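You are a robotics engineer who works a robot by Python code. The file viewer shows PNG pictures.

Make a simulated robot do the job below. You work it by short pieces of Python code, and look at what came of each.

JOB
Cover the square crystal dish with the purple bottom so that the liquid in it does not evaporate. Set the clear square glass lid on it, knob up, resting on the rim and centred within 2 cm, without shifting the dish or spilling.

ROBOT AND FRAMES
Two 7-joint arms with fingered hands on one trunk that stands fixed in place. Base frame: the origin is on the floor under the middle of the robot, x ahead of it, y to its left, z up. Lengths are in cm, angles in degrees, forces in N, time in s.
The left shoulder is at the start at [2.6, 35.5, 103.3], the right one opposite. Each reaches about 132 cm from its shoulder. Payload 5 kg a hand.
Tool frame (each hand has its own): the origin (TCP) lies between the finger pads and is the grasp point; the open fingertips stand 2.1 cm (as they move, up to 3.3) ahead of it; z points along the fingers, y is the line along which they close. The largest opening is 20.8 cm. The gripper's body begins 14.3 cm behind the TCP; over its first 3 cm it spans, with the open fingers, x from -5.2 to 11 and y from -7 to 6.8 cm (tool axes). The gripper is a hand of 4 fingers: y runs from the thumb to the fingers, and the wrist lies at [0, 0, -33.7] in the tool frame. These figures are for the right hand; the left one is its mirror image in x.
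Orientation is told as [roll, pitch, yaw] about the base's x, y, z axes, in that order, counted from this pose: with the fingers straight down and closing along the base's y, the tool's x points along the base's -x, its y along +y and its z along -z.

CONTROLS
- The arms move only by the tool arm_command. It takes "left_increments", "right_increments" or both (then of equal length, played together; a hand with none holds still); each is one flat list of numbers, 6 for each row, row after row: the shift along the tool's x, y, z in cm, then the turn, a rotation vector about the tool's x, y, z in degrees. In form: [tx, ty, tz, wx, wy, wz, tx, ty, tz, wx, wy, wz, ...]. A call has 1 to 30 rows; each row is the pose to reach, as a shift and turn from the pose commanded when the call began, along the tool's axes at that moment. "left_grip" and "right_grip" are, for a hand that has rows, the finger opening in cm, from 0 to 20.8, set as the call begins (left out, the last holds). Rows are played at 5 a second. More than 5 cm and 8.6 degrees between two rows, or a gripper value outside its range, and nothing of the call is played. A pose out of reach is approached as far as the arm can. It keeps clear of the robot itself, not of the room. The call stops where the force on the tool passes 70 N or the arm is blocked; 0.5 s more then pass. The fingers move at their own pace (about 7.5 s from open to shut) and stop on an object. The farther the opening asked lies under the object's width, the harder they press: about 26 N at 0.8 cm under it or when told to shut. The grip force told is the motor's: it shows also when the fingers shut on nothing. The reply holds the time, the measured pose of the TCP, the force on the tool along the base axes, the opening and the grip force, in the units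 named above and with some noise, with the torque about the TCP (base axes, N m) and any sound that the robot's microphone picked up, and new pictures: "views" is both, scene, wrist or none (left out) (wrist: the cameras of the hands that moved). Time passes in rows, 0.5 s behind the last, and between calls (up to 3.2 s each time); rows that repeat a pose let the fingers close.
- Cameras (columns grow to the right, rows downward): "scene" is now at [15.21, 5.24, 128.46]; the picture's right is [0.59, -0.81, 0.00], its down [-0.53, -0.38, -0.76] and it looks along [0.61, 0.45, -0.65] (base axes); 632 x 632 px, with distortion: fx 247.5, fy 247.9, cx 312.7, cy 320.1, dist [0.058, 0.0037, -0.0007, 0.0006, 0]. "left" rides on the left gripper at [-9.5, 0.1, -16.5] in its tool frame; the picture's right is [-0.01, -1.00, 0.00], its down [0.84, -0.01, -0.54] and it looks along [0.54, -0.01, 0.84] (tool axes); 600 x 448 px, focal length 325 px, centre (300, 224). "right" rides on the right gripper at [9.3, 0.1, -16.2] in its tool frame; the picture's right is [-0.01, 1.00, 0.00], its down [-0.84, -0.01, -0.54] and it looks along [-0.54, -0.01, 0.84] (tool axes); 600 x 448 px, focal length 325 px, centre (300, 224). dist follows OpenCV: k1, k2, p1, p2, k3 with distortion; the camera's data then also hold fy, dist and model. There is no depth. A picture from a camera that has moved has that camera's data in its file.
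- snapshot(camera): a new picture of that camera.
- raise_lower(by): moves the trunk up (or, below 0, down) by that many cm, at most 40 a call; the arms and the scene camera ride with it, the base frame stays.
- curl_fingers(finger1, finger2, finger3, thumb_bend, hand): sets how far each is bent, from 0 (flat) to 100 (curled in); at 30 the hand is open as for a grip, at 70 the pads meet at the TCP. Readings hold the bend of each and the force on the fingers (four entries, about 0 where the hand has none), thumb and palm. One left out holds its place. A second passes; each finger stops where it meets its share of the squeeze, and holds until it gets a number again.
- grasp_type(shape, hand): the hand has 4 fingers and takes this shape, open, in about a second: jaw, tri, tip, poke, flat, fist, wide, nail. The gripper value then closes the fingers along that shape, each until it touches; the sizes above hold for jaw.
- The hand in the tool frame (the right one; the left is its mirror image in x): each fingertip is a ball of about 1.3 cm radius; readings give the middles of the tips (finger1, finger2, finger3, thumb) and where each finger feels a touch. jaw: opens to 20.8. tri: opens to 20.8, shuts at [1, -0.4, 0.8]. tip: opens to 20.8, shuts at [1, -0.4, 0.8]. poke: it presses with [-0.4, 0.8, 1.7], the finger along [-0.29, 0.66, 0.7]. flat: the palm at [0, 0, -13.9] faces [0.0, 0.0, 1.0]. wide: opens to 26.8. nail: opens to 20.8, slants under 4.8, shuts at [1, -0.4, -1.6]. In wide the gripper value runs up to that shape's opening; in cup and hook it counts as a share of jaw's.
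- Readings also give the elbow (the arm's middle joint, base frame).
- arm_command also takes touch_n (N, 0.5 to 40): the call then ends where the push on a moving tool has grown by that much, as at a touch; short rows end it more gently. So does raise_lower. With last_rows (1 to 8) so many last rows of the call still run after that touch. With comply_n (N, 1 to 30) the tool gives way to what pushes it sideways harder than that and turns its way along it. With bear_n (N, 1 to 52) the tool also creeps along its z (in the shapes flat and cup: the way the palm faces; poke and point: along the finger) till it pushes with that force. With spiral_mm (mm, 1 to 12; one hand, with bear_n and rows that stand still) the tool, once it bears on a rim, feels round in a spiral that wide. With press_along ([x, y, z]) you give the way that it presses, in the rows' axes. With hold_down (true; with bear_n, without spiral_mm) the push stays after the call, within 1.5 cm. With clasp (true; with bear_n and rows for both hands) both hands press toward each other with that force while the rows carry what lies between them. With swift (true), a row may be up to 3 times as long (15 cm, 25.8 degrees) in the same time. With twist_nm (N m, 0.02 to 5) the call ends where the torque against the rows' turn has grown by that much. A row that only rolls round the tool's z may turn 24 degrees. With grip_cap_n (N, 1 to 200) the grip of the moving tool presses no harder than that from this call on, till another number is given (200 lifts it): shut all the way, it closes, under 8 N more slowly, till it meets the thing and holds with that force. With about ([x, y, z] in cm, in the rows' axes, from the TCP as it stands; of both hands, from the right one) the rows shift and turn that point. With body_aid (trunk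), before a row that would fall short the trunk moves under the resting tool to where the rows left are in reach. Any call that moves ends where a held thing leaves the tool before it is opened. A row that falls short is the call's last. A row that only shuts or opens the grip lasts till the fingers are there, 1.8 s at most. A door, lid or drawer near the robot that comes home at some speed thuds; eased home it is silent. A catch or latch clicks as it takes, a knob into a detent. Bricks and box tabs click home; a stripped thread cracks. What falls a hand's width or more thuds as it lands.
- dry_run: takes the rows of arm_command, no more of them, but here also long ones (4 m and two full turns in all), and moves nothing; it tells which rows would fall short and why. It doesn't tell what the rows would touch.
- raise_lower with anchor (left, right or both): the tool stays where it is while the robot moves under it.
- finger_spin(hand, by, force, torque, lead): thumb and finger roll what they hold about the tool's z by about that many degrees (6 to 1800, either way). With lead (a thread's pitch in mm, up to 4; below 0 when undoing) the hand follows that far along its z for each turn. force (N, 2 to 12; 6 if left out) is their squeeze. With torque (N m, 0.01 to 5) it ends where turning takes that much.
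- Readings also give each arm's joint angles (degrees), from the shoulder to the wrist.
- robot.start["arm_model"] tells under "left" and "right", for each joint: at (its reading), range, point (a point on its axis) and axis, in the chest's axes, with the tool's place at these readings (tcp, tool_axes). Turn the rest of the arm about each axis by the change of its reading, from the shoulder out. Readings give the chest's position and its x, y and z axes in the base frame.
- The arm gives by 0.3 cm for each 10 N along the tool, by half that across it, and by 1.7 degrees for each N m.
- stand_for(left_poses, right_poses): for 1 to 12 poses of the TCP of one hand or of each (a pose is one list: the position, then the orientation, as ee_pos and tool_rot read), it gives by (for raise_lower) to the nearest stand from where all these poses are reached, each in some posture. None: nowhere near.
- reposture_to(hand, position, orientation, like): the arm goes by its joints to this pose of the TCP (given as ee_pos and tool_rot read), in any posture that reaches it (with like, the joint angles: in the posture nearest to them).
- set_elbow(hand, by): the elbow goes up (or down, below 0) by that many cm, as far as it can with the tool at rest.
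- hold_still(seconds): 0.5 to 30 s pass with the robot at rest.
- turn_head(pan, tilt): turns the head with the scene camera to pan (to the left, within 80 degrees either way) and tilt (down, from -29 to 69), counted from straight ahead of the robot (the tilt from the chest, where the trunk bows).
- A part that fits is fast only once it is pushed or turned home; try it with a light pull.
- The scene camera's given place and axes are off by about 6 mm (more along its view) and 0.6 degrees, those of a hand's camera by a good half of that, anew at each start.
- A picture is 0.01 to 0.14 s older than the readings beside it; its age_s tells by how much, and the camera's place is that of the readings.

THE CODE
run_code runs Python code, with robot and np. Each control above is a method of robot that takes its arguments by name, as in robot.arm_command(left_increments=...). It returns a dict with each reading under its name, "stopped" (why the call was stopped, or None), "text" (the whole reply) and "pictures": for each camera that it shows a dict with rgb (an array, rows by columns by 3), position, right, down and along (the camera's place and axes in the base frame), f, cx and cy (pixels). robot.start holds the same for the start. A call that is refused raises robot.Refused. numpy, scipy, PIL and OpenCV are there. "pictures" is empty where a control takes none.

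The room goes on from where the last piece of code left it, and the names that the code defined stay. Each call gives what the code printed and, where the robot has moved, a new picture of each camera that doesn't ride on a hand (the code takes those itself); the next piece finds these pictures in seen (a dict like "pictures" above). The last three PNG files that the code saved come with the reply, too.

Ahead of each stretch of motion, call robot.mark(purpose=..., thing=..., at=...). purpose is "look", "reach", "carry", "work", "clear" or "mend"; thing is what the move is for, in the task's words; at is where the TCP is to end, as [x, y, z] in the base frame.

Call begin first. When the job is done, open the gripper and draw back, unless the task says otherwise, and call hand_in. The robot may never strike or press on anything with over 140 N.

Request:
begin()

```text
The code runs in /workdir/runs/start0.
time: 0.0
left_ee_pos: [39.62, 67.59, 95.21]
left_tool_rot: [0.0, 0.0, 37.4]
left_ft_force: [0.1, 1.1, 0.1]
left_torque: [0.07, 0.01, -0.01]
left_opening: 20.79
left_finger_force: 0.0
left_shape: jaw
left_bend: [30.0, 30.0, 30.0, 30.0]
left_finger forces: [0.0, 0.0, 0.1, 0.0, 0.1, 0.0]
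left_fingertips: [[-2.92, 11.72, 0.85], [2.94, 11.67, 0.79], [2.95, -11.62, 0.77], [-2.9, -11.6, 0.83]]
left_joint angles: [41.9, 101.4, -13.8, 120.2, -67.7, 108.6, -24.2]
left_elbow: [-0.78, 85.7, 112.6]
right_ee_pos: [54.89, 15.75, 97.27]
right_tool_rot: [-0.1, 0.0, 37.3]
right_ft_force: [-0.3, 0.5, 0.0]
right_torque: [0.04, 0.0, 0.01]
right_opening: 20.79
right_finger_force: 0.1
right_shape: jaw
right_bend: [30.0, 30.0, 30.0, 30.0]
right_finger forces: [0.1, 0.1, 0.1, 0.1, 0.1, 0.1]
right_fingertips: [[2.87, 11.63, 0.89], [-2.9, 11.55, 0.91], [-2.94, -11.62, 0.88], [2.93, -11.66, 0.8]]
right_joint angles: [108.9, -2.3, -77.8, 83.1, -73.4, 102.9, 141.9]
right_elbow: [50.7, -29.72, 119.46]
trunk travel left (down, up): [-41.1, 21.0]
chest position: [0.58, -0.02, 103.26]
chest axes: [[0.9997, 0.0, -0.0224], [0.0, 1.0, 0.0], [0.0224, 0.0, 0.9997]]
head pan, tilt: [36.0, 40.5]
at 0 s; pictures: scene
```

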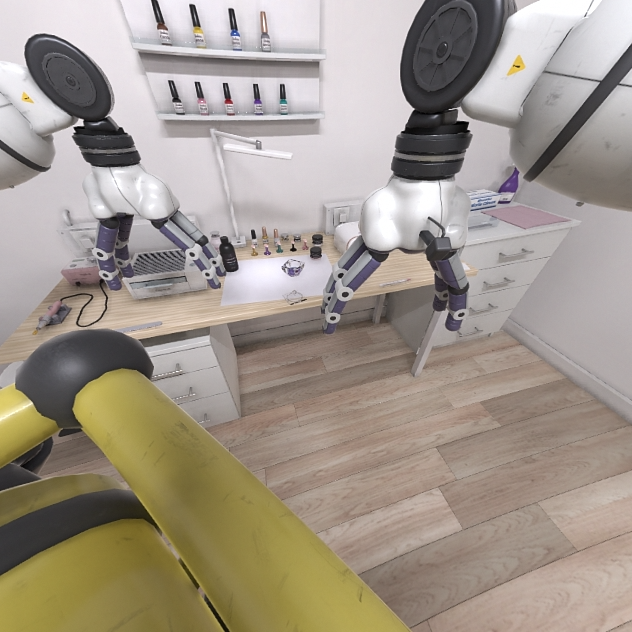

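```python
from PIL import Image
import cv2, json
print(robot.start.keys())
s=robot.snapshot(camera="scene")
print(s.keys())
def P(r,c): return r['pictures'][c]
sc=P(s,'scene')
print({k:v for k,v in sc.items() if k!='rgb'})
def crop(pic,x0,y0,x1,y1,k,name):
    im=Image.fromarray(pic['rgb'] if isinstance(pic,dict) else pic).crop((x0,y0,x1,y1)).resize(((x1-x0)*k,(y1-y0)*k),Image.BICUBIC); im.save(name)
crop(sc,210,215,350,325,8,'a.png')
L=P(robot.snapshot(camera="left"),'left');R=P(robot.snapshot(camera="right"),'right')
Image.fromarray(L['rgb']).save('l.png');Image.fromarray(R['rgb']).save('r.png')
for p in (L,R): print({k:v for k,v in p.items() if k!='rgb'})
print(robot.start['arm_model'])
```

```text
dict_keys(['stopped', 'text', 'time', 'left_ee_pos', 'left_tool_rot', 'left_ft_force', 'left_torque', 'left_opening', 'left_finger_force', 'left_shape', 'left_bend', 'left_finger forces', 'left_fingertips', 'left_joint angles', 'left_elbow', 'right_ee_pos', 'right_tool_rot', 'right_ft_force', 'right_torque', 'right_opening', 'right_finger_force', 'right_shape', 'right_bend', 'right_finger forces', 'right_fingertips', 'right_joint angles', 'right_elbow', 'trunk travel left (down, up)', 'chest position', 'chest axes', 'head pan, tilt', 'pictures', 'arm_model'])
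dict_keys(['stopped', 'text', 'taken', 'pictures'])
{'position': array([ 15.21,   5.24, 128.46]), 'right': array([ 0.5883, -0.8087,  0.    ]), 'down': array([-0.5256, -0.3823, -0.76  ]), 'along': array([ 0.6146,  0.4471, -0.6499]), 'f': 247.5, 'cx': 312.7, 'cy': 320.1, 'fy': 247.9, 'dist': array([ 0.058 ,  0.0037, -0.0007,  0.0006,  0.    ]), 'model': 'radial', 'age_s': 0.031}
{'position': array([ 47.21,  73.41, 111.74]), 'right': array([ 0.6191, -0.7852,  0.0013]), 'down': array([-0.6624, -0.5213,  0.5382]), 'along': array([-0.4219, -0.3341, -0.8429]), 'f': 324.7, 'cx': 300.0, 'cy': 224.0, 'age_s': 0.027}
{'position': array([ 47.43,   9.97, 113.44]), 'right': array([-5.944e-01,  8.042e-01, -3.000e-04]), 'down': array([0.6776, 0.501 , 0.5384]), 'along': array([ 0.4331,  0.3198, -0.8427]), 'f': 324.7, 'cx': 300.0, 'cy': 224.0, 'age_s': 0.025}
{'left': {'at': [41.94, 101.45, -13.76, 120.22, -67.71, 108.55, -24.19], 'range': [[-66.0, 170.0], [-23.0, 147.0], [-147.0, 147.0], [2.0, 144.0], [-164.0, 164.0], [-115.0, 115.0], [-172.0, 172.0]], 'point': [[2.0, 26.86, 0.0], [2.0, 35.53, 0.0], [-0.02, 50.52, 2.26], [-1.49, 85.66, 9.29], [12.16, 82.08, 15.72], [38.57, 67.6, 26.49], [38.69, 67.6, 21.0]], 'axis': [[0.0, -1.0, 0.0], [0.7439, 0.0, 0.6683], [0.1326, -0.9801, -0.1476], [0.4593, 0.1927, -0.8671], [-0.8257, 0.4526, -0.3367], [0.4773, 0.8787, 0.0107], [-0.0224, 0.0, 0.9997]], 'slides': [False, False, False, False, False, False, False], 'tcp': [39.32, 67.6, -7.21], 'tool_axes': [[-0.7953, -0.6059, -0.0178], [-0.6058, 0.7955, -0.0135], [0.0224, 0.0, -0.9997]]}, 'right': {'at': [108.93, -2.35, -77.84, 83.08, -73.41, 102.95, 141.93], 'range': [[-66.0, 170.0], [-23.0, 147.0], [-147.0, 147.0], [2.0, 144.0], [-164.0, 164.0], [-115.0, 115.0], [-172.0, 172.0]], 'point': [[2.0, -26.86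, 0.0], [2.0, -35.53, 0.0], [16.45, -34.9, 4.96], [49.77, -29.81, 17.21], [53.43, -15.43, 21.7], [53.7, 15.75, 28.86], [53.82, 15.74, 23.36]], 'axis': [[0.0, -1.0, 0.0], [0.3244, 0.0, -0.9459], [0.9451, 0.041, 0.3242], [-0.309, -0.2105, 0.9275], [0.0084, 0.9746, 0.2239], [-0.9997, 0.0137, -0.0221], [0.0221, -0.0003, -0.9998]], 'slides': [False, False, False, False, False, False, False], 'tcp': [54.44, 15.73, -4.85], 'tool_axes': [[-0.7954, -0.6059, -0.0174], [-0.6057, 0.7956, -0.0136], [0.0221, -0.0003, -0.9998]]}}
at 0 s; pictures: a.png, l.png, r.png
```

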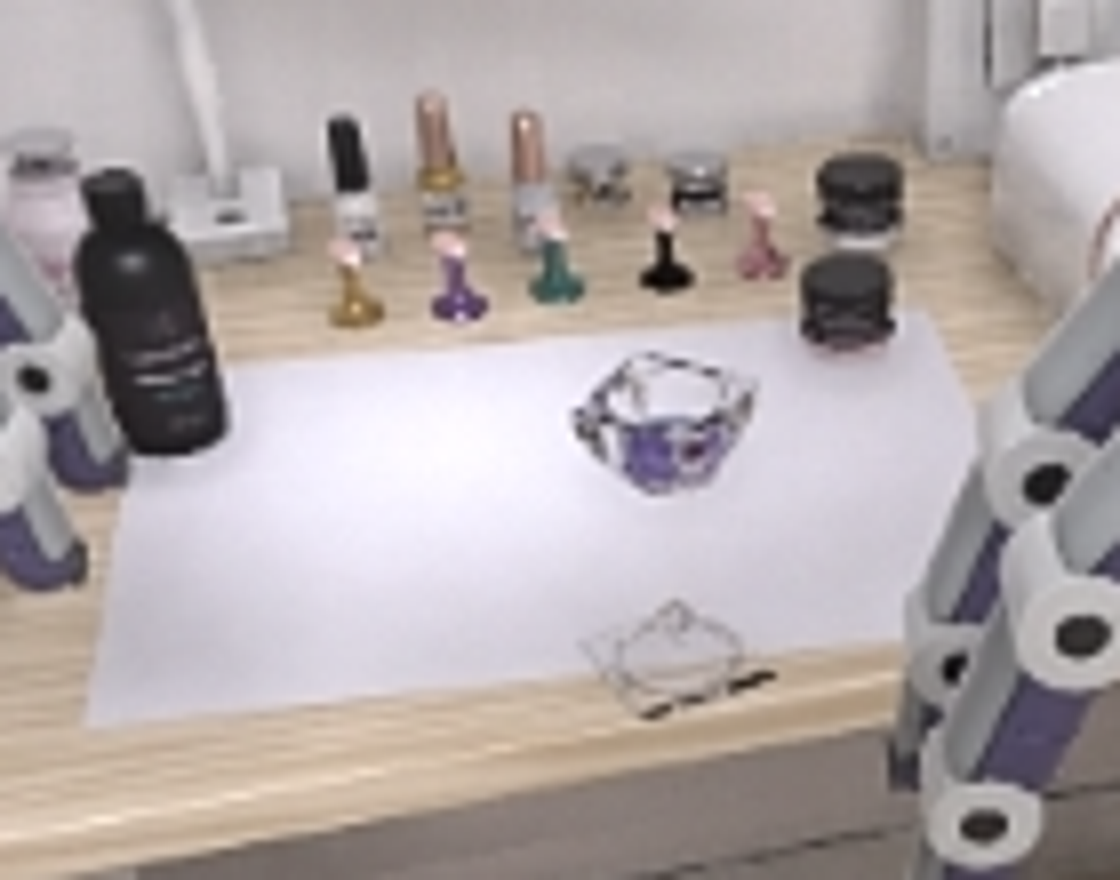

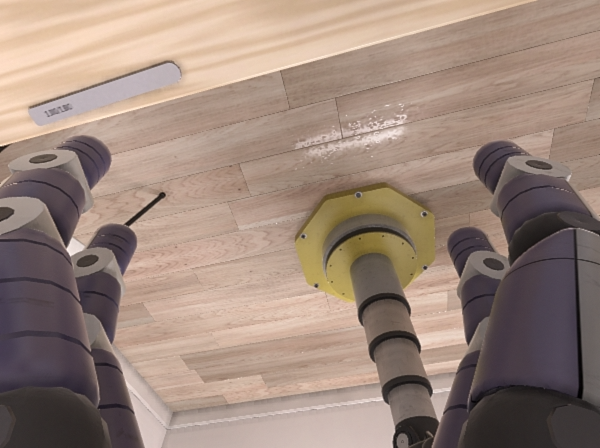

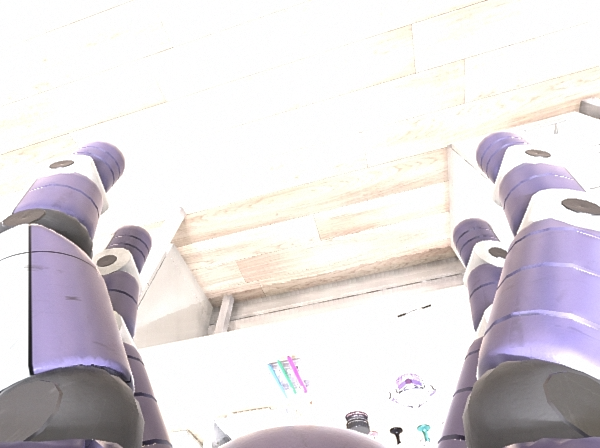

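```python
def avg(cam,n=8):
    ps=[P(robot.snapshot(camera=cam),cam) for i in range(n)]
    p=dict(ps[-1]); p['rgbf']=np.mean([q['rgb'].astype(float) for q in ps],0); p['rgb']=np.clip(p['rgbf']+.5,0,255).astype(np.uint8)
    for k in ('position','right','down','along'): p[k]=np.mean([q[k] for q in ps],0)
    return p
def ray(p,u,v):
    if 'dist' in p:
        K=np.array([[p['f'],0,p['cx']],[0,p['fy'],p['cy']],[0,0,1]])
        x,y=cv2.undistortPoints(np.array([[[u,v]]],float),K,np.array(p['dist']))[0,0]
    else: x,y=(u-p['cx'])/p['f'],(v-p['cy'])/p['f']
    d=x*p['right']+y*p['down']+p['along']; return np.array(p['position']),d/np.linalg.norm(d)
def onz(p,u,v,z):
    o,d=ray(p,u,v); return o+d*(z-o[2])/d[2]
def tri(*rs):
    A=np.zeros((3,3));b=np.zeros(3)
    for o,d in rs:
        M=np.eye(3)-np.outer(d,d);A+=M;b+=M@o
    x=np.linalg.solve(A,b); return x,[round(float(np.linalg.norm(np.cross(x-o,d))),2) for o,d in rs]
def proj(p,X):
    X=np.atleast_2d(X)-p['position']; c=np.stack([X@p['right'],X@p['down'],X@p['along']],1)
    if 'dist' in p:
        K=np.array([[p['f'],0,p['cx']],[0,p['fy'],p['cy']],[0,0,1]])
        return cv2.projectPoints(c,np.zeros(3),np.zeros(3),K,np.array(p['dist']))[0][:,0]
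    return c[:,:2]/c[:,2:]*p['f']+[p['cx'],p['cy']]
S0=avg('scene',12);R0=avg('right');L0=avg('left')
crop(S0,272,250,316,312,18,'a.png')
crop(R0,340,270,470,448,6,'b.png')
np.set_printoptions(precision=2,suppress=True)
print(tri(ray(S0,293,271.5),ray(R0,409,382)))
print(tri(ray(S0,290.3,304.2),ray(R0,431,305.5)))
print(tri(ray(S0,306.8,299.3),ray(R0,397,317)))
```

```text
(array([85.93, 66.92, 74.7 ]), [0.82, 0.82])
(array([67.72, 53.05, 74.73]), [0.67, 0.67])
(array([72.42, 49.21, 75.85]), [0.61, 0.61])
at 0 s; pictures: a.png, b.png
```

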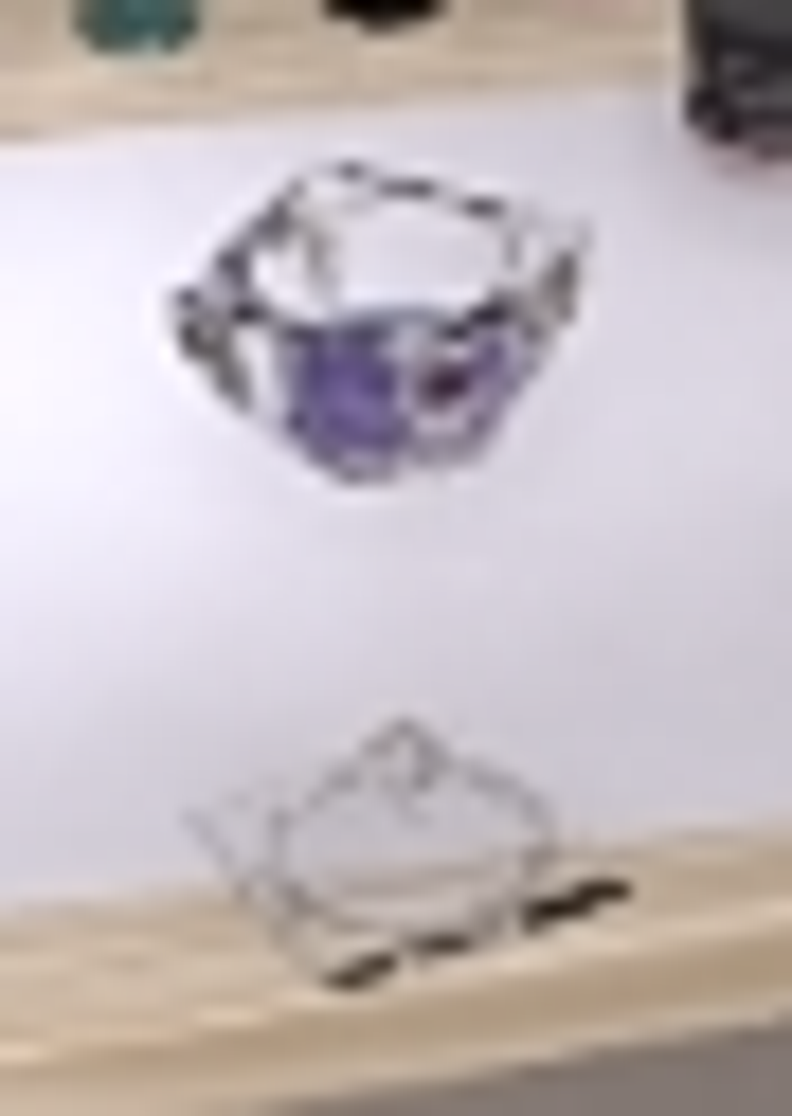

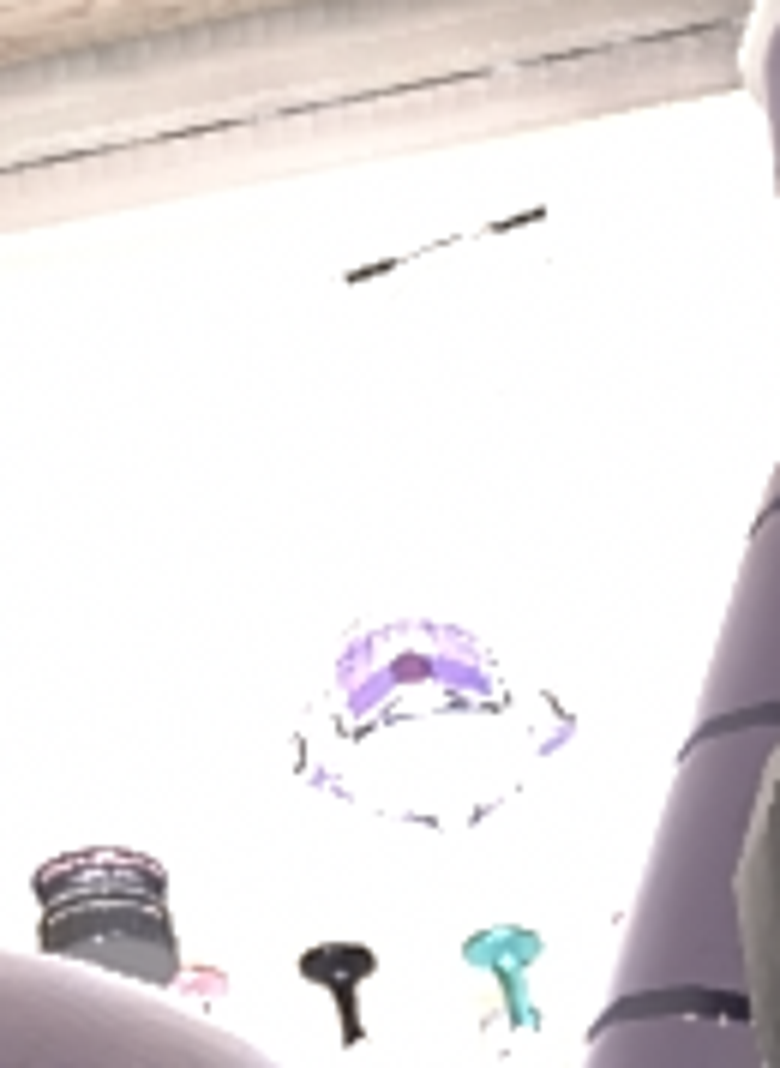

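```python
def c2(x,y,x0,y0,k): return (x0+(x+.5)/k-.5,y0+(y+.5)/k-.5)
# black stand base, teal stand base
print(tri(ray(S0,*c2(667,277,210,215,8)),ray(R0,*c2(338,962,340,270,6))))
print(tri(ray(S0,*c2(557,287,210,215,8)),ray(R0,*c2(503,945,340,270,6))))
print('file',tri(ray(S0,162,323.5),ray(L0,182,72)))
for z in (74,76):
  print('z',z)
  for n,(u,v) in dict(lampbase=(238,244),matFL=(221,305.5),matBR=(326,254),edge1=(150,337),edge2=(320,305),bottle=(232,270),wall1=(260,240),wall2=(320,233),lidA=c2(325,990,272,250,18),lidB=c2(632,888,272,250,18),lidC=c2(185,815,272,250,18),lidc=c2(412,845,272,250,18),dishbot=c2(400,400,272,250,18),jar=(316,256)).items():
    print(n,onz(S0,u,v,z))
crop(S0,120,0,380,330,3,'a.png')
crop(S0,80,290,200,360,8,'b.png')
```

```text
(array([104.29,  82.23,  73.31]), [1.18, 1.18])
(array([99.35, 87.  , 73.17]), [1.19, 1.19])
file (array([35.93, 79.95, 75.1 ]), [0.01, 0.01])
z 74
lampbase [ 92.96 109.8   74.  ]
matFL [53.78 74.2  74.  ]
matBR [110.65  66.63  74.  ]
edge1 [30.88 78.37 74.  ]
edge2 [75.11 45.53 74.  ]
bottle [73.17 91.17 74.  ]
wall1 [103.44 104.4   74.  ]
wall2 [130.5  84.   74. ]
lidA [68.81 54.67 74.  ]
lidB [75.29 51.77 74.  ]
lidC [71.79 61.07 74.  ]
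lidc [73.79 56.46 74.  ]
dishbot [88.09 68.5  74.  ]
jar [106.05  69.36  74.  ]
z 76
lampbase [ 90.11 105.96  76.  ]
matFL [52.37 71.67 76.  ]
matBR [107.14  64.38  76.  ]
edge1 [30.31 75.68 76.  ]
edge2 [72.91 44.05 76.  ]
bottle [71.04 88.02 76.  ]
wall1 [100.2  100.76  76.  ]
wall2 [126.27  81.11  76.  ]
lidA [66.84 52.85 76.  ]
lidB [73.09 50.06 76.  ]
lidC [69.72 59.02 76.  ]
lidc [71.64 54.58 76.  ]
dishbot [85.41 66.18 76.  ]
jar [102.71  67.    76.  ]
at 0 s; pictures: a.png, b.png
```

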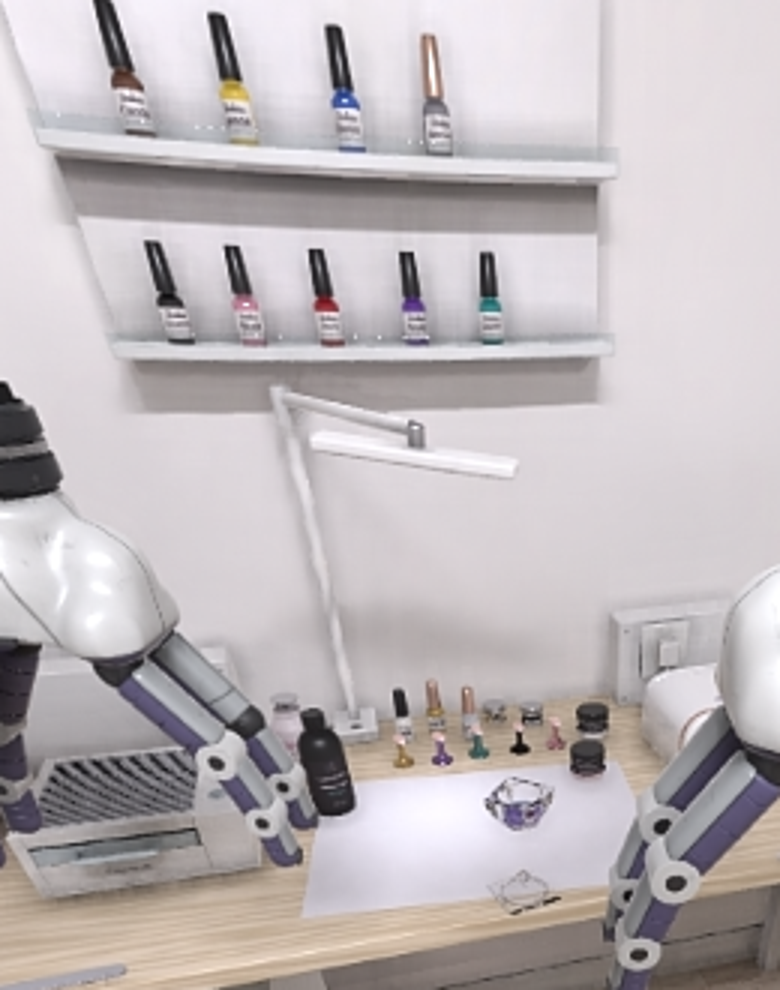

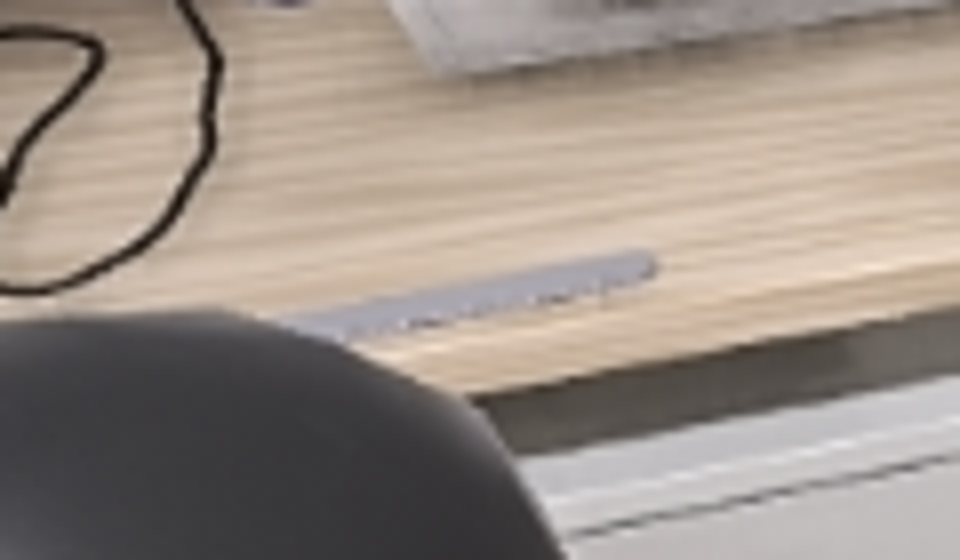

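```python
crop(S0,200,115,310,260,7,'a.png')
o,d=ray(S0,*c2(278,392,120,0,3)); b=onz(S0,*c2(353,718,120,0,3),77.5)
print('base',b,'az',np.degrees(np.arctan2(*(b-o)[[1,0]])), 'top az',np.degrees(np.arctan2(d[1],d[0])), 'vertical post top',o+d*np.linalg.norm((b-o)[:2])/np.linalg.norm(d[:2]))
for z in (112,114,115,116,117,118,119,120):
    print(z,onz(S0,*c2(312,440,120,0,3),z),onz(S0,*c2(416,452,120,0,3),z),onz(S0,*c2(517,466,120,0,3),z))
print('spot',onz(S0,262,270,75))
g=S0['rgbf'].mean(2); print(np.round(g[258:304:3,226:326:5]).astype(int))
```

```text
base [ 91.78 107.89  77.5 ] az 53.280063802093935 top az 53.509006070013264 vertical post top [ 91.37 108.2  119.36]
112 [108.11 125.   112.  ] [110.53 104.61 112.  ] [110.39  85.08 112.  ]
114 [ 96.82 110.45 114.  ] [ 98.95  92.54 114.  ] [ 98.83  75.38 114.  ]
115 [ 91.18 103.18 115.  ] [ 93.16  86.5  115.  ] [ 93.04  70.53 115.  ]
116 [ 85.53  95.9  116.  ] [ 87.36  80.46 116.  ] [ 87.26  65.68 116.  ]
117 [ 79.89  88.62 117.  ] [ 81.57  74.42 117.  ] [ 81.48  60.83 117.  ]
118 [ 74.25  81.35 118.  ] [ 75.78  68.39 118.  ] [ 75.7   55.98 118.  ]
119 [ 68.6   74.07 119.  ] [ 69.99  62.35 119.  ] [ 69.91  51.13 119.  ]
120 [ 62.96  66.8  120.  ] [ 64.2   56.31 120.  ] [ 64.13  46.28 120.  ]
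spot [79.77 79.33 75.  ]
[[ 45  81  85 180 182 188 199 207 214 229 236 231 225 223 215 211 205 155
   92 189]
 [ 42  61  44 217 227 233 241 241 245 244 242 236 211 192 199 195 213 197
  193 196]
 [ 41  71  46 220 235 240 245 248 250 248 248 244 224 221 216 212 218 213
  207 209]
 [ 37  58  44 223 239 246 250 251 253 251 249 205 101 168 157 138 220 218
  216 212]
 [ 42  36  91 225 243 248 249 253 253 253 250 250 226 103  95 148 219 219
  217 215]
 [147 193 210 233 243 247 251 252 252 251 250 244 203 109 176 217 222 220
  218 214]
 [206 213 226 234 242 247 248 250 250 249 249 243 229 133 198 215 220 218
  214 210]
 [210 215 223 232 240 243 247 247 247 246 242 240 231 221 215 216 216 212
  209 206]
 [204 209 220 227 234 240 243 243 241 240 238 233 228 222 216 216 212 210
  205 204]
 [200 205 215 220 228 234 239 238 235 235 230 226 221 218 212 210 207 206
  203 203]
 [194 199 209 216 223 230 230 230 228 227 224 218 215 211 207 206 204 204
  203 204]
 [190 197 203 211 219 224 224 224 222 220 216 211 205 206 170 203 204 203
  203 205]
 [188 195 199 207 214 220 221 219 217 216 213 209 197 191 194 164 202 203
  203 203]
 [189 193 199 205 213 218 219 216 212 211 209 208 188 192 191 144 165 178
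  159 161]
 [194 200 202 208 214 219 219 217 213 205 184 180 164 181 188  78 174 177
  202 167]
 [203 207 208 204 190 180 193 185 177 195 186 186 188 136 170 198 164 153
  150 154]]
at 0 s; pictures: a.png
```

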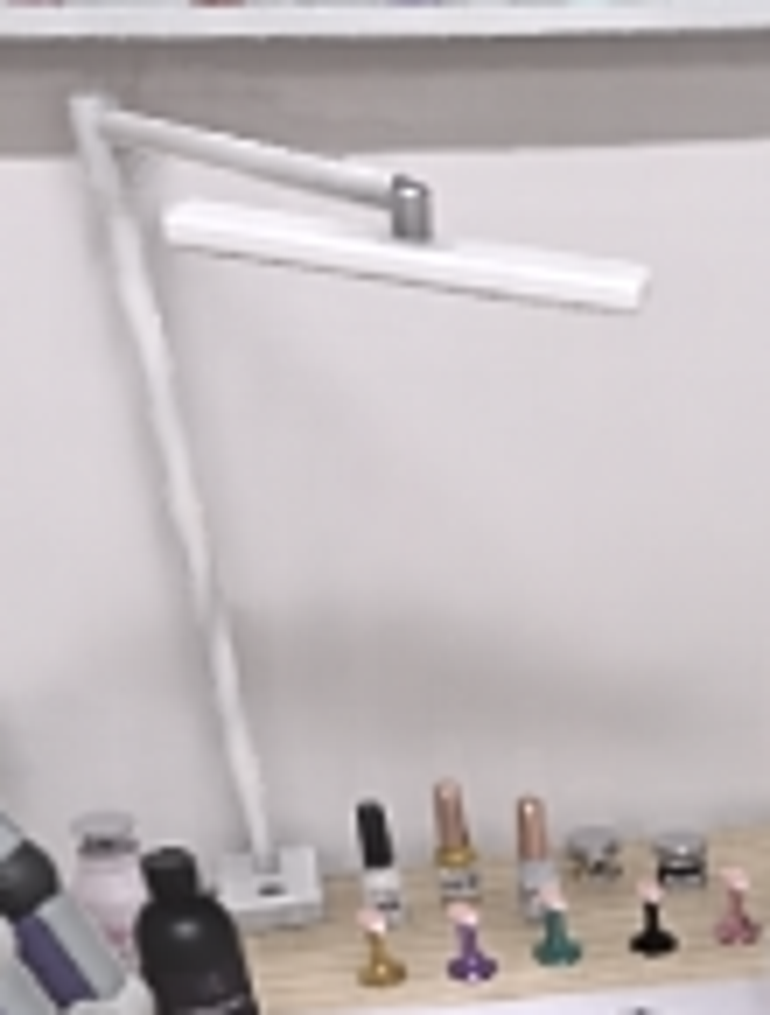

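```python
from scipy.spatial.transform import Rotation as Rot, Slerp
R00=np.diag([-1.,1,-1])
def Rm(rpy): return Rot.from_euler('xyz',rpy,degrees=True).as_matrix()@R00
for z in (118.5,119,119.5): print('arm',z,onz(S0,214.5,132,z),onz(S0,258,142.2,z))
for z in (78,79,80):
    cs=[onz(S0,*c2(x,y,272,250,18),z) for x,y in ((168,297),(325,158),(592,228),(450,375))]
    print(z,np.array(cs)[:,:2].tolist(),[ (round(np.linalg.norm(cs[i]-cs[i-1]),1),round(np.degrees(np.arctan2(*(cs[i]-cs[i-1])[[1,0]]))%90,1)) for i in range(4)],np.mean(cs,0))
def rows_to(p0,R0_,way,n):
    # way: function t->(p,R)
    out=[]
    for i in range(1,n+1):
        p,R=way(i/n); out+=list(R0_.T@(p-p0))+list(Rot.from_matrix(R0_.T@R).as_rotvec(degrees=True))
    return [float(x) for x in out]
def ease(t): return 0.5*t+0.5*(3*t*t-2*t**3)
def line(p0,Ra,p1,Rb,ctrl=None):
    sl=Slerp([0,1],Rot.from_matrix([Ra,Rb]))
    def f(t):
        s=min(1,ease(t)); pts=[np.array(p0,float)]+[np.array(c,float) for c in (ctrl or [])]+[np.array(p1,float)]
        while len(pts)>1: pts=[a*(1-s)+b*s for a,b in zip(pts,pts[1:])]
        return pts[0],sl(s).as_matrix()
    return f
cp=np.array(robot.start['left_ee_pos']);cR=Rm(robot.start['left_tool_rot'])
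print(robot.stand_for(left_poses=[[72,55,88,0,-35,0],[72,55,78,0,-35,-24],[72,55,78,0,-35,20],[86,67,82,0,-35,15],[86,67,82,0,-35,45]])['text'])
print(robot.dry_run(left_increments=rows_to(cp,cR,line(cp,cR,[70,55,90],Rm([0,-35,0])),12))['text'])
robot.mark(purpose="reach",thing="clear square glass lid",at=[72.5,55.5,78])
r=robot.grasp_type(shape="tip",hand="left");print(r['text'])
L1=avg('left',3);Image.fromarray(L1['rgb']).save('l.png')
```

```text
arm 118.5 [ 94.97 111.93 118.5 ] [ 84.96  77.64 118.5 ]
arm 119 [ 90.97 106.57 119.  ] [ 81.46  74.01 119.  ]
arm 119.5 [ 86.96 101.21 119.5 ] [ 77.96  70.37 119.5 ]
78 [[83.21559684454604, 71.21026512331744], [90.71741361555189, 72.75328784441227], [91.72627461212076, 65.30563635862389], [84.27252244897888, 63.65017279522358]] [(np.float64(7.6), np.float64(8.0)), (np.float64(7.7), np.float64(11.6)), (np.float64(7.5), np.float64(7.7)), (np.float64(7.6), np.float64(12.5))] [87.48 68.23 78.  ]
79 [[81.86788386704809, 69.90288769320809], [89.22103205361071, 71.41533128784445], [90.20989976844021, 64.11527495635231], [82.90386366085008, 62.492618835746306]] [(np.float64(7.5), np.float64(8.0)), (np.float64(7.5), np.float64(11.6)), (np.float64(7.4), np.float64(7.7)), (np.float64(7.5), np.float64(12.5))] [86.05 66.98 79.  ]
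80 [[80.52017088955016, 68.59551026309875], [87.72465049166955, 70.07737473127663], [88.69352492475966, 62.92491355408073], [81.5352048727213, 61.33506487626902]] [(np.float64(7.3), np.float64(8.0)), (np.float64(7.4), np.float64(11.6)), (np.float64(7.2), np.float64(7.7)), (np.float64(7.3), np.float64(12.5))] [84.62 65.73 80.  ]
by: 0.0
every row is in reach
left fingertips at the last pose, as now bent (base frame): [[72.9, 66.7, 91.0], [68.2, 66.7, 87.7], [68.1, 43.3, 87.7], [72.9, 43.3, 91.0]]
time: 0.9
left_ee_pos: [39.63, 67.59, 95.2]
left_tool_rot: [0.0, 0.0, 37.4]
left_ft_force: [-0.3, -0.7, -0.2]
left_torque: [0.0, 0.0, -0.03]
left_opening: 20.79
left_finger_force: 0.1
left_shape: tip
left_bend: [30.0, 30.0, 30.0, 30.0]
left_finger forces: [0.1, 0.1, 0.1, 0.0, 0.0, 0.1]
left_fingertips: [[-2.92, 11.72, 0.85], [2.94, 11.67, 0.79], [2.95, -11.62, 0.77], [-2.9, -11.6, 0.83]]
left_joint angles: [41.9, 101.4, -13.8, 120.2, -67.7, 108.6, -24.2]
left_elbow: [-0.78, 85.7, 112.6]
right_ee_pos: [54.9, 15.75, 97.27]
right_tool_rot: [-0.1, 0.0, 37.3]
right_ft_force: [-0.1, 0.2, -0.4]
right_torque: [0.01, 0.03, 0.03]
right_opening: 20.79
right_finger_force: 0.1
right_shape: jaw
right_bend: [30.0, 30.0, 30.0, 30.0]
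right_finger forces: [0.0, 0.0, 0.1, 0.0, 0.1, 0.1]
right_fingertips: [[2.87, 11.63, 0.89], [-2.9, 11.55, 0.91], [-2.94, -11.62, 0.88], [2.93, -11.66, 0.8]]
right_joint angles: [108.9, -2.3, -77.8, 83.1, -73.4, 102.9, 141.9]
right_elbow: [50.7, -29.72, 119.46]
trunk travel left (down, up): [-41.1, 21.0]
chest position: [0.58, -0.02, 103.26]
chest axes: [[0.9997, 0.0, -0.0225], [0.0, 1.0, 0.0], [0.0225, 0.0, 0.9997]]
head pan, tilt: [36.0, 40.5]
at 1 s; pictures: scene, l.png
```

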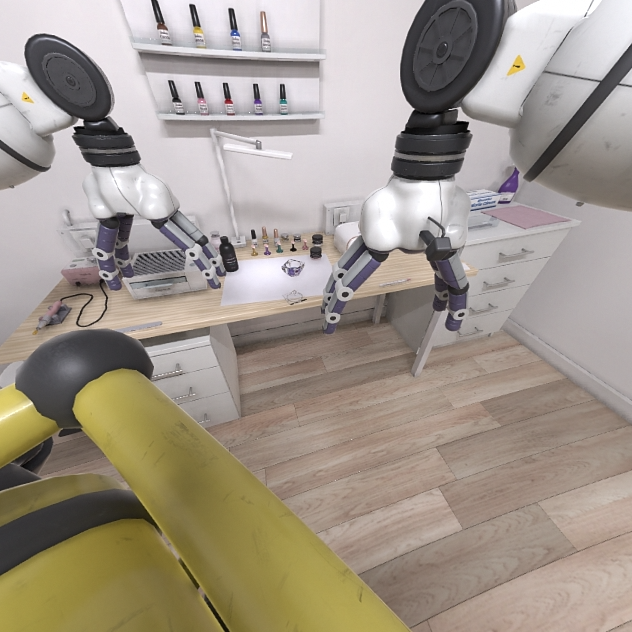

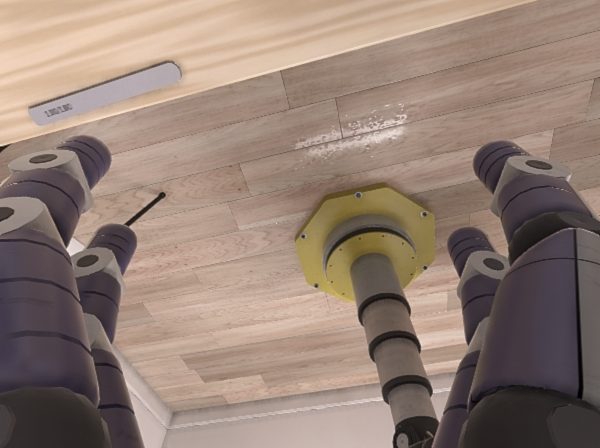

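```python
def show(r):
    print('\n'.join(l for l in r['text'].split('\n') if not l.startswith(('right_','chest axes','head','trunk')))); print('stopped:',r['stopped'])
def move(p1,rpy,n,ctrl=None,dry=False,**kw):
    global cp,cR
    Rb=Rm(rpy) if np.ndim(rpy)==1 else rpy
    rows=rows_to(cp,cR,line(cp,cR,p1,Rb,ctrl),n)
    if dry: print(robot.dry_run(left_increments=rows)['text']); return
    r=robot.arm_command(left_increments=rows,**kw)
    if r['stopped'] is None: cp,cR=np.array(p1,float),Rb
    else: cp,cR=np.array(r['left_ee_pos']),Rm(r['left_tool_rot'])
    show(r); return r
robot.mark(purpose="reach",thing="clear square glass lid",at=[69,55.5,88])
r1=move([69,55.5,88],[0,-35,0],26,left_grip=5.5)
L1=avg('left');S1=avg('scene');Image.fromarray(L1['rgb']).resize((1200,896),Image.BICUBIC).save('l.png')
print({k:v for k,v in L1.items() if k[:3]!='rgb'})
```

```text
time: 6.6
left_ee_pos: [69.11, 55.37, 87.91]
left_tool_rot: [-0.3, -34.9, 0.0]
left_ft_force: [0.1, 0.0, 0.4]
left_torque: [0.0, 0.0, 0.04]
left_opening: 5.51
left_finger_force: 0.1
left_shape: tip
left_bend: [60.0, 60.0, 60.0, 59.0]
left_finger forces: [0.0, 0.0, 0.0, 0.0, 0.0, 0.0]
left_fingertips: [[-2.92, 4.01, 0.91], [2.93, 4.06, 0.96], [2.9, -3.95, 0.84], [-2.93, -3.99, 0.77]]
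left_joint angles: [-13.2, 113.6, 18.0, 124.0, -95.8, 53.7, -40.4]
left_elbow: [11.31, 81.79, 123.03]
left joints allow a turn about the tool's z of: [130.0, -210.0]
chest position: [0.59, -0.03, 103.25]
stopped: None
{'position': array([ 67.38,  55.51, 106.89]), 'right': array([ 0.01, -1.  ,  0.01]), 'down': array([-1.  , -0.01, -0.04]), 'along': array([ 0.04, -0.01, -1.  ]), 'f': 324.7, 'cx': 300.0, 'cy': 224.0, 'age_s': 0.03}
at 7 s; pictures: scene, l.png
```

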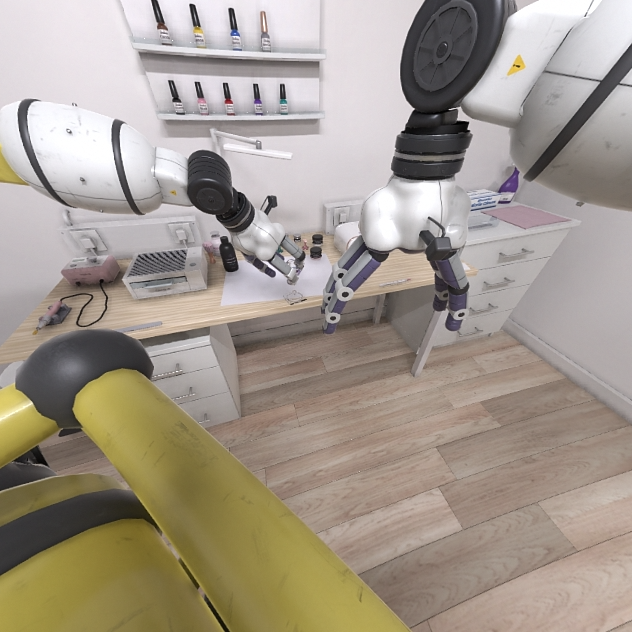

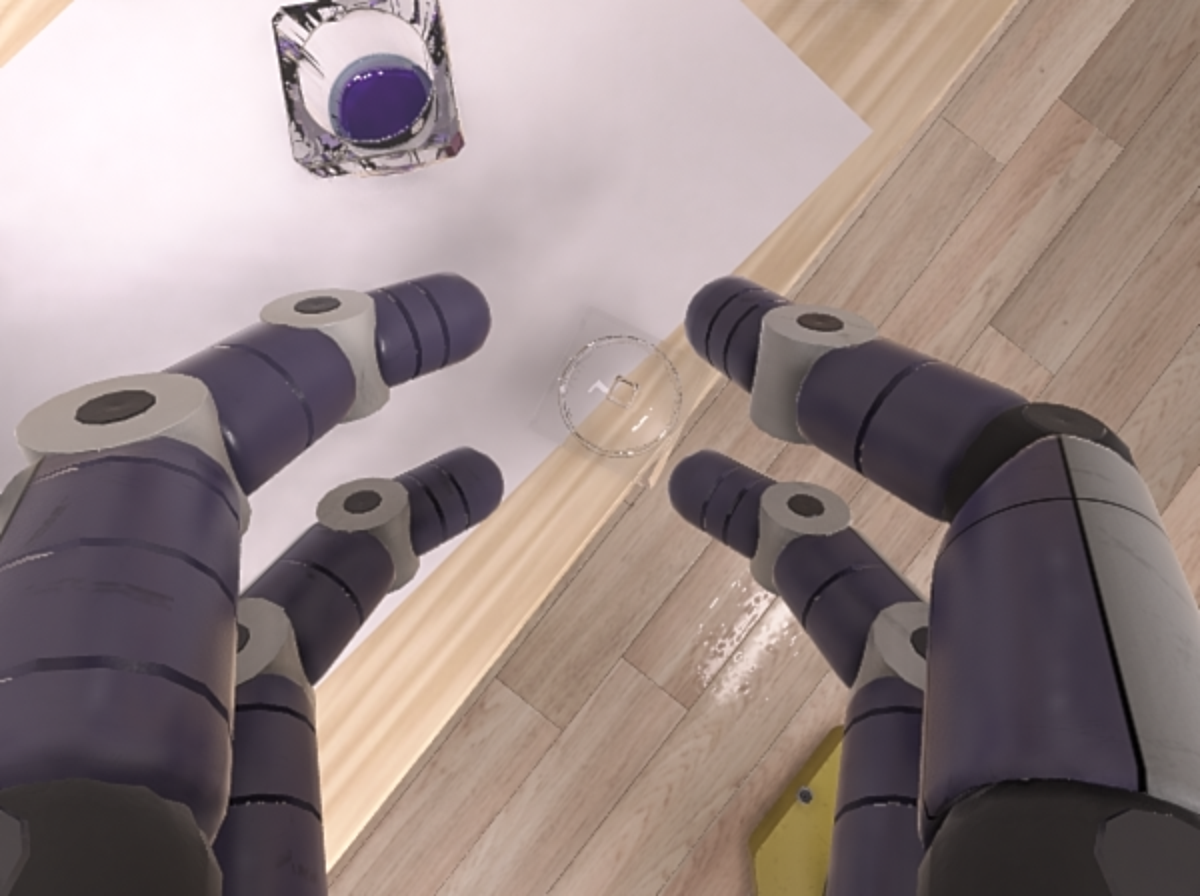

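```python
L1=avg('left',16)
def enh(pic,x0,y0,x1,y1,k,name,lo=None,hi=None,pts=None,lines=None):
    a=pic['rgbf'][y0:y1,x0:x1]
    lo=np.percentile(a,0.5) if lo is None else lo; hi=np.percentile(a,99.8) if hi is None else hi
    a=cv2.resize(a,None,fx=k,fy=k,interpolation=cv2.INTER_CUBIC)
    a=np.clip((a-lo)/(hi-lo)*255,0,255).astype(np.uint8).copy()
    f=lambda X:(((proj(pic,X)-[x0,y0])+.5)*k-.5).round().astype(np.int32)
    if pts is not None:
        for q in f(np.array(pts,float)): cv2.circle(a,tuple(int(t) for t in q),3,(255,0,0),-1)
    for l in (lines or []): cv2.polylines(a,[f(np.array(l,float))],True,(0,200,0),1,cv2.LINE_AA)
    Image.fromarray(a).save(name)
enh(L1,258,145,362,250,10,'a.png',90,235)
enh(L1,128,0,242,100,9,'b.png',0,255)
enh(S1,278,282,312,310,30,'c.png',60,230)
```

```text
at 7 s; pictures: a.png, b.png, c.png
```

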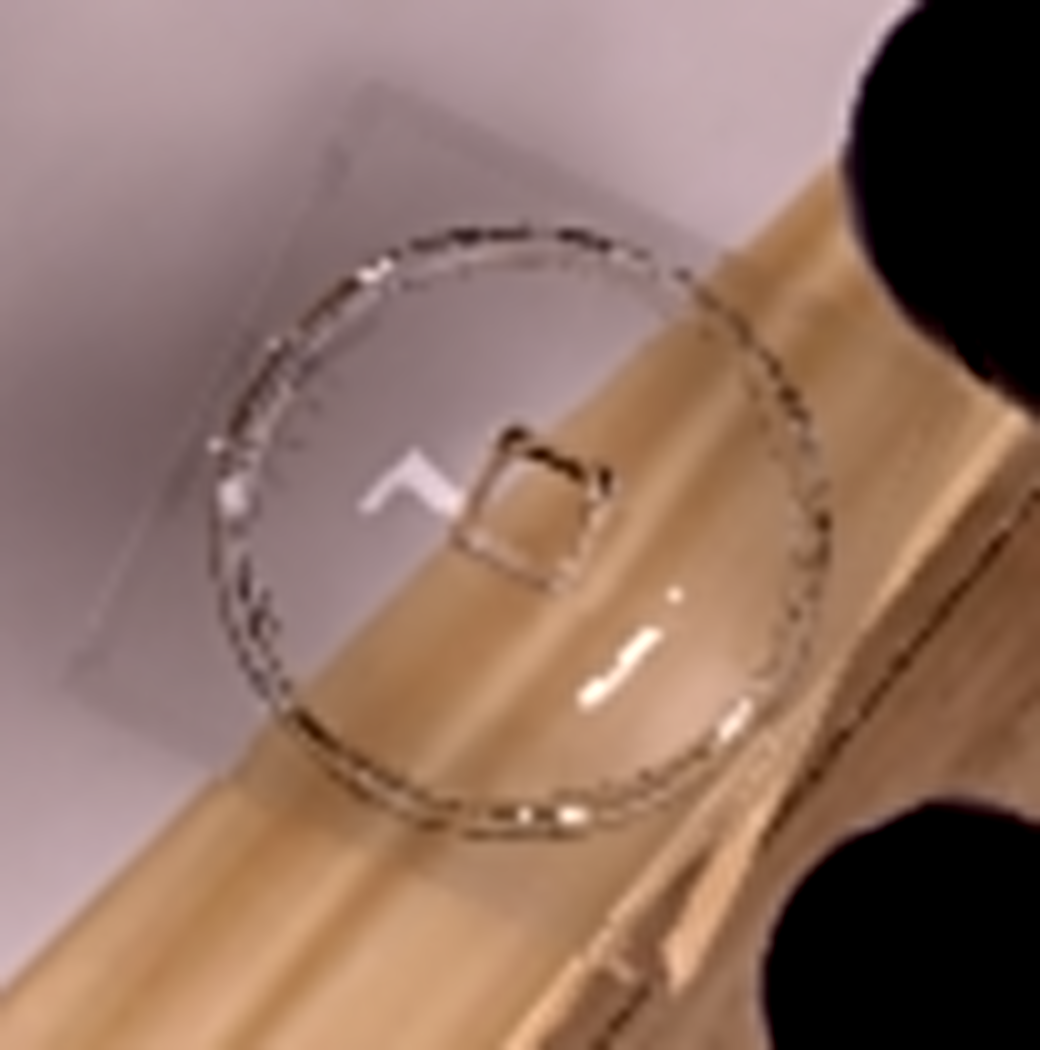

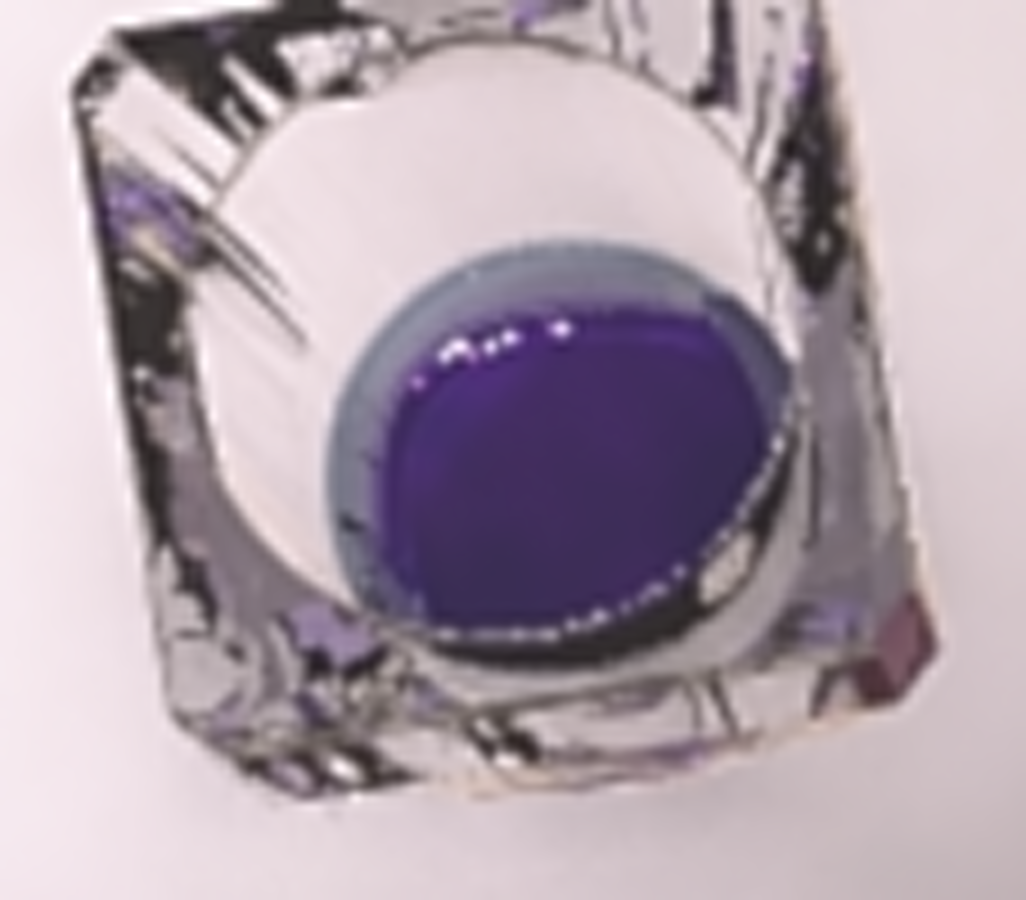

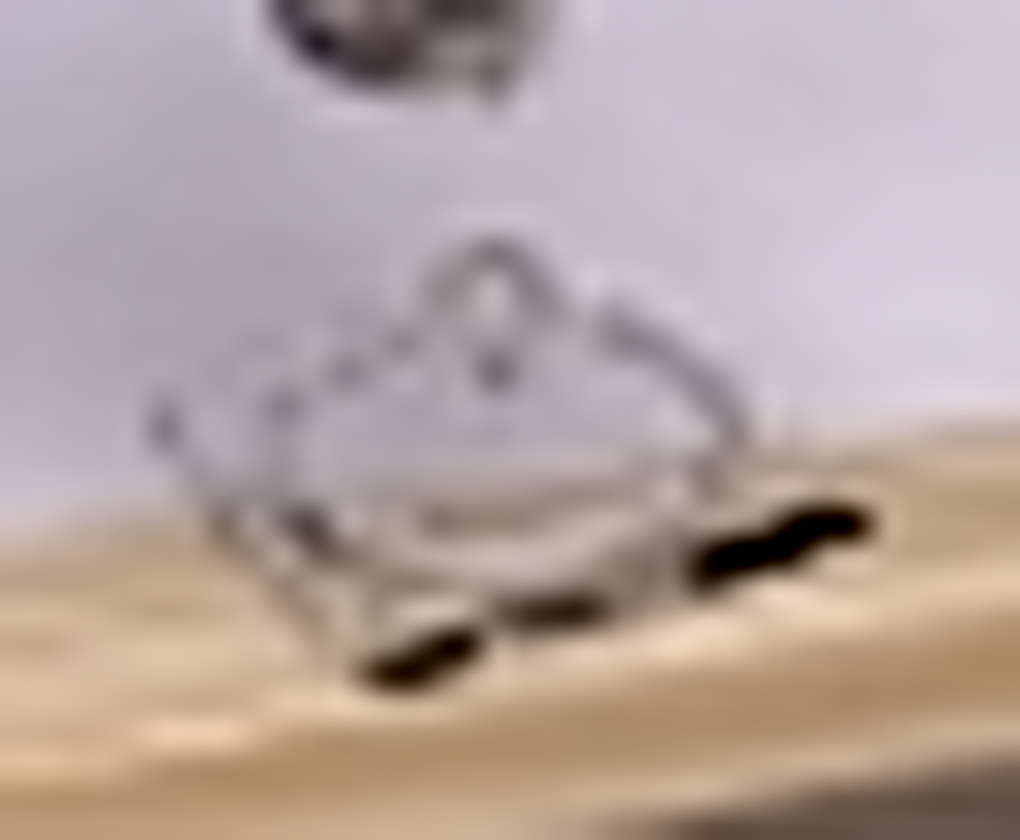

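```python
a=lambda x,y:c2(x,y,258,145,10); b=lambda x,y:c2(x,y,128,0,9); c=lambda x,y:c2(x,y,278,282,30); d=lambda x,y:c2(x,y,272,250,18)
print('cornerC',tri(ray(L1,*a(62,685)),ray(S1,*c(150,415))))
print('circle',tri(ray(L1,*a(521,533)),ray(S1,*c(507,460))))
print('knobtop',tri(ray(L1,*a(533,510)),ray(S1,*c(492,280))))
for z in (75,75.5,76):
    cs=[onz(L1,*a(*q),z) for q in ((62,685),(372,78),(975,392),(672,997))]
    print(z,np.round(cs,2)[:,:2].tolist(),[ (float(round(np.linalg.norm(cs[i]-cs[i-1]),2)),float(round(np.degrees(np.arctan2(*(cs[i]-cs[i-1])[[1,0]]))%90,1))) for i in range(4)],np.mean(cs,0),onz(L1,*a(521,533),z))
for z in (77,78):
    cs=[onz(L1,*a(*q),z) for q in ((447,542),(508,420),(620,478),(562,600))]
    print(z,[ (float(round(np.linalg.norm(cs[i]-cs[i-1]),2)),float(round(np.degrees(np.arctan2(*(cs[i]-cs[i-1])[[1,0]]))%90,1))) for i in range(4)],np.mean(cs,0))
print('dish far corner',tri(ray(L1,*b(90,58)),ray(S0,*d(325,162))))
print('dish left corner',tri(ray(L1,*b(185,725)),ray(S0,*d(172,297))))
print('dish red facet',tri(ray(L1,*b(900,652)),ray(S0,*d(443,385))), tri(ray(L1,*b(900,652)),ray(R0,*c2(410,667,340,270,6))))
print('dish rim centre',tri(ray(L1,*b(485,342)),ray(S0,*d(383,258))))
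print('liq centre',onz(L1,*b(572,482),76),onz(L1,*b(572,482),77))
for z in (78,79,80): print(onz(L1,*b(485,342),z))
tips=np.array(r1['left_ee_pos'])+np.array(r1['left_fingertips'])@Rm(r1['left_tool_rot']).T
print(tips)
def ball(pic,cn,r=1.3):
    v=cn-pic['position'];v/=np.linalg.norm(v);e1=np.cross(v,pic['down']);e1/=np.linalg.norm(e1);e2=np.cross(v,e1)
    return [cn+r*(np.cos(t)*e1+np.sin(t)*e2) for t in np.linspace(0,6.283,40)]
enh(L1,170,120,420,290,5,'a.png',0,200,pts=tips,lines=[ball(L1,t) for t in tips])
enh(S1,230,225,320,310,11,'b.png',0,255,pts=tips,lines=[ball(S1,t) for t in tips])
R1=avg('right',12); enh(R1,385,295,445,345,16,'c.png',235,255)
```

```text
cornerC (array([69.57, 58.59, 75.99]), [0.04, 0.04])
circle (array([71.08, 54.21, 76.27]), [0.08, 0.08])
knobtop (array([70.97, 54.2 , 78.92]), [0.1, 0.1])
75 [[69.62, 58.71], [75.68, 55.73], [72.62, 49.73], [66.61, 52.69]] [(6.73, 63.5), (6.75, 63.8), (6.73, 63.0), (6.69, 63.8)] [71.13 54.22 75.  ] [71.17 54.21 75.  ]
75.5 [[69.58, 58.66], [75.55, 55.73], [72.54, 49.82], [66.62, 52.74]] [(6.62, 63.5), (6.65, 63.8), (6.63, 63.0), (6.59, 63.8)] [71.07 54.24 75.5 ] [71.11 54.23 75.5 ]
76 [[69.55, 58.61], [75.42, 55.72], [72.45, 49.91], [66.64, 52.78]] [(6.52, 63.5), (6.54, 63.8), (6.52, 63.0), (6.49, 63.8)] [71.01 54.26 76.  ] [71.05 54.25 76.  ]
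77 [(1.19, 63.8), (1.27, 64.1), (1.17, 63.1), (1.25, 65.1)] [71.15 54.17 77.  ]
78 [(1.15, 63.8), (1.22, 64.1), (1.13, 63.1), (1.21, 65.1)] [71.02 54.22 78.  ]
dish far corner (array([85.95, 68.55, 81.06]), [0.04, 0.04])
dish left corner (array([80.06, 67.91, 80.43]), [0.09, 0.09])
dish red facet (array([81.27, 61.41, 79.83]), [0.07, 0.07]) (array([82.8 , 62.12, 76.76]), [0.03, 0.03])
dish rim centre (array([83.66, 65.04, 80.7 ]), [0.09, 0.09])
liq centre [84.97 65.85 76.  ] [84.4  65.51 77.  ]
[85.25 66.08 78.  ]
[84.64 65.71 79.  ]
[84.02 65.35 80.  ]
[[72.04 59.38 88.82]
 [67.27 59.42 85.43]
 [67.2  51.42 85.58]
 [71.94 51.38 88.97]]
at 7 s; pictures: a.png, b.png, c.png
```

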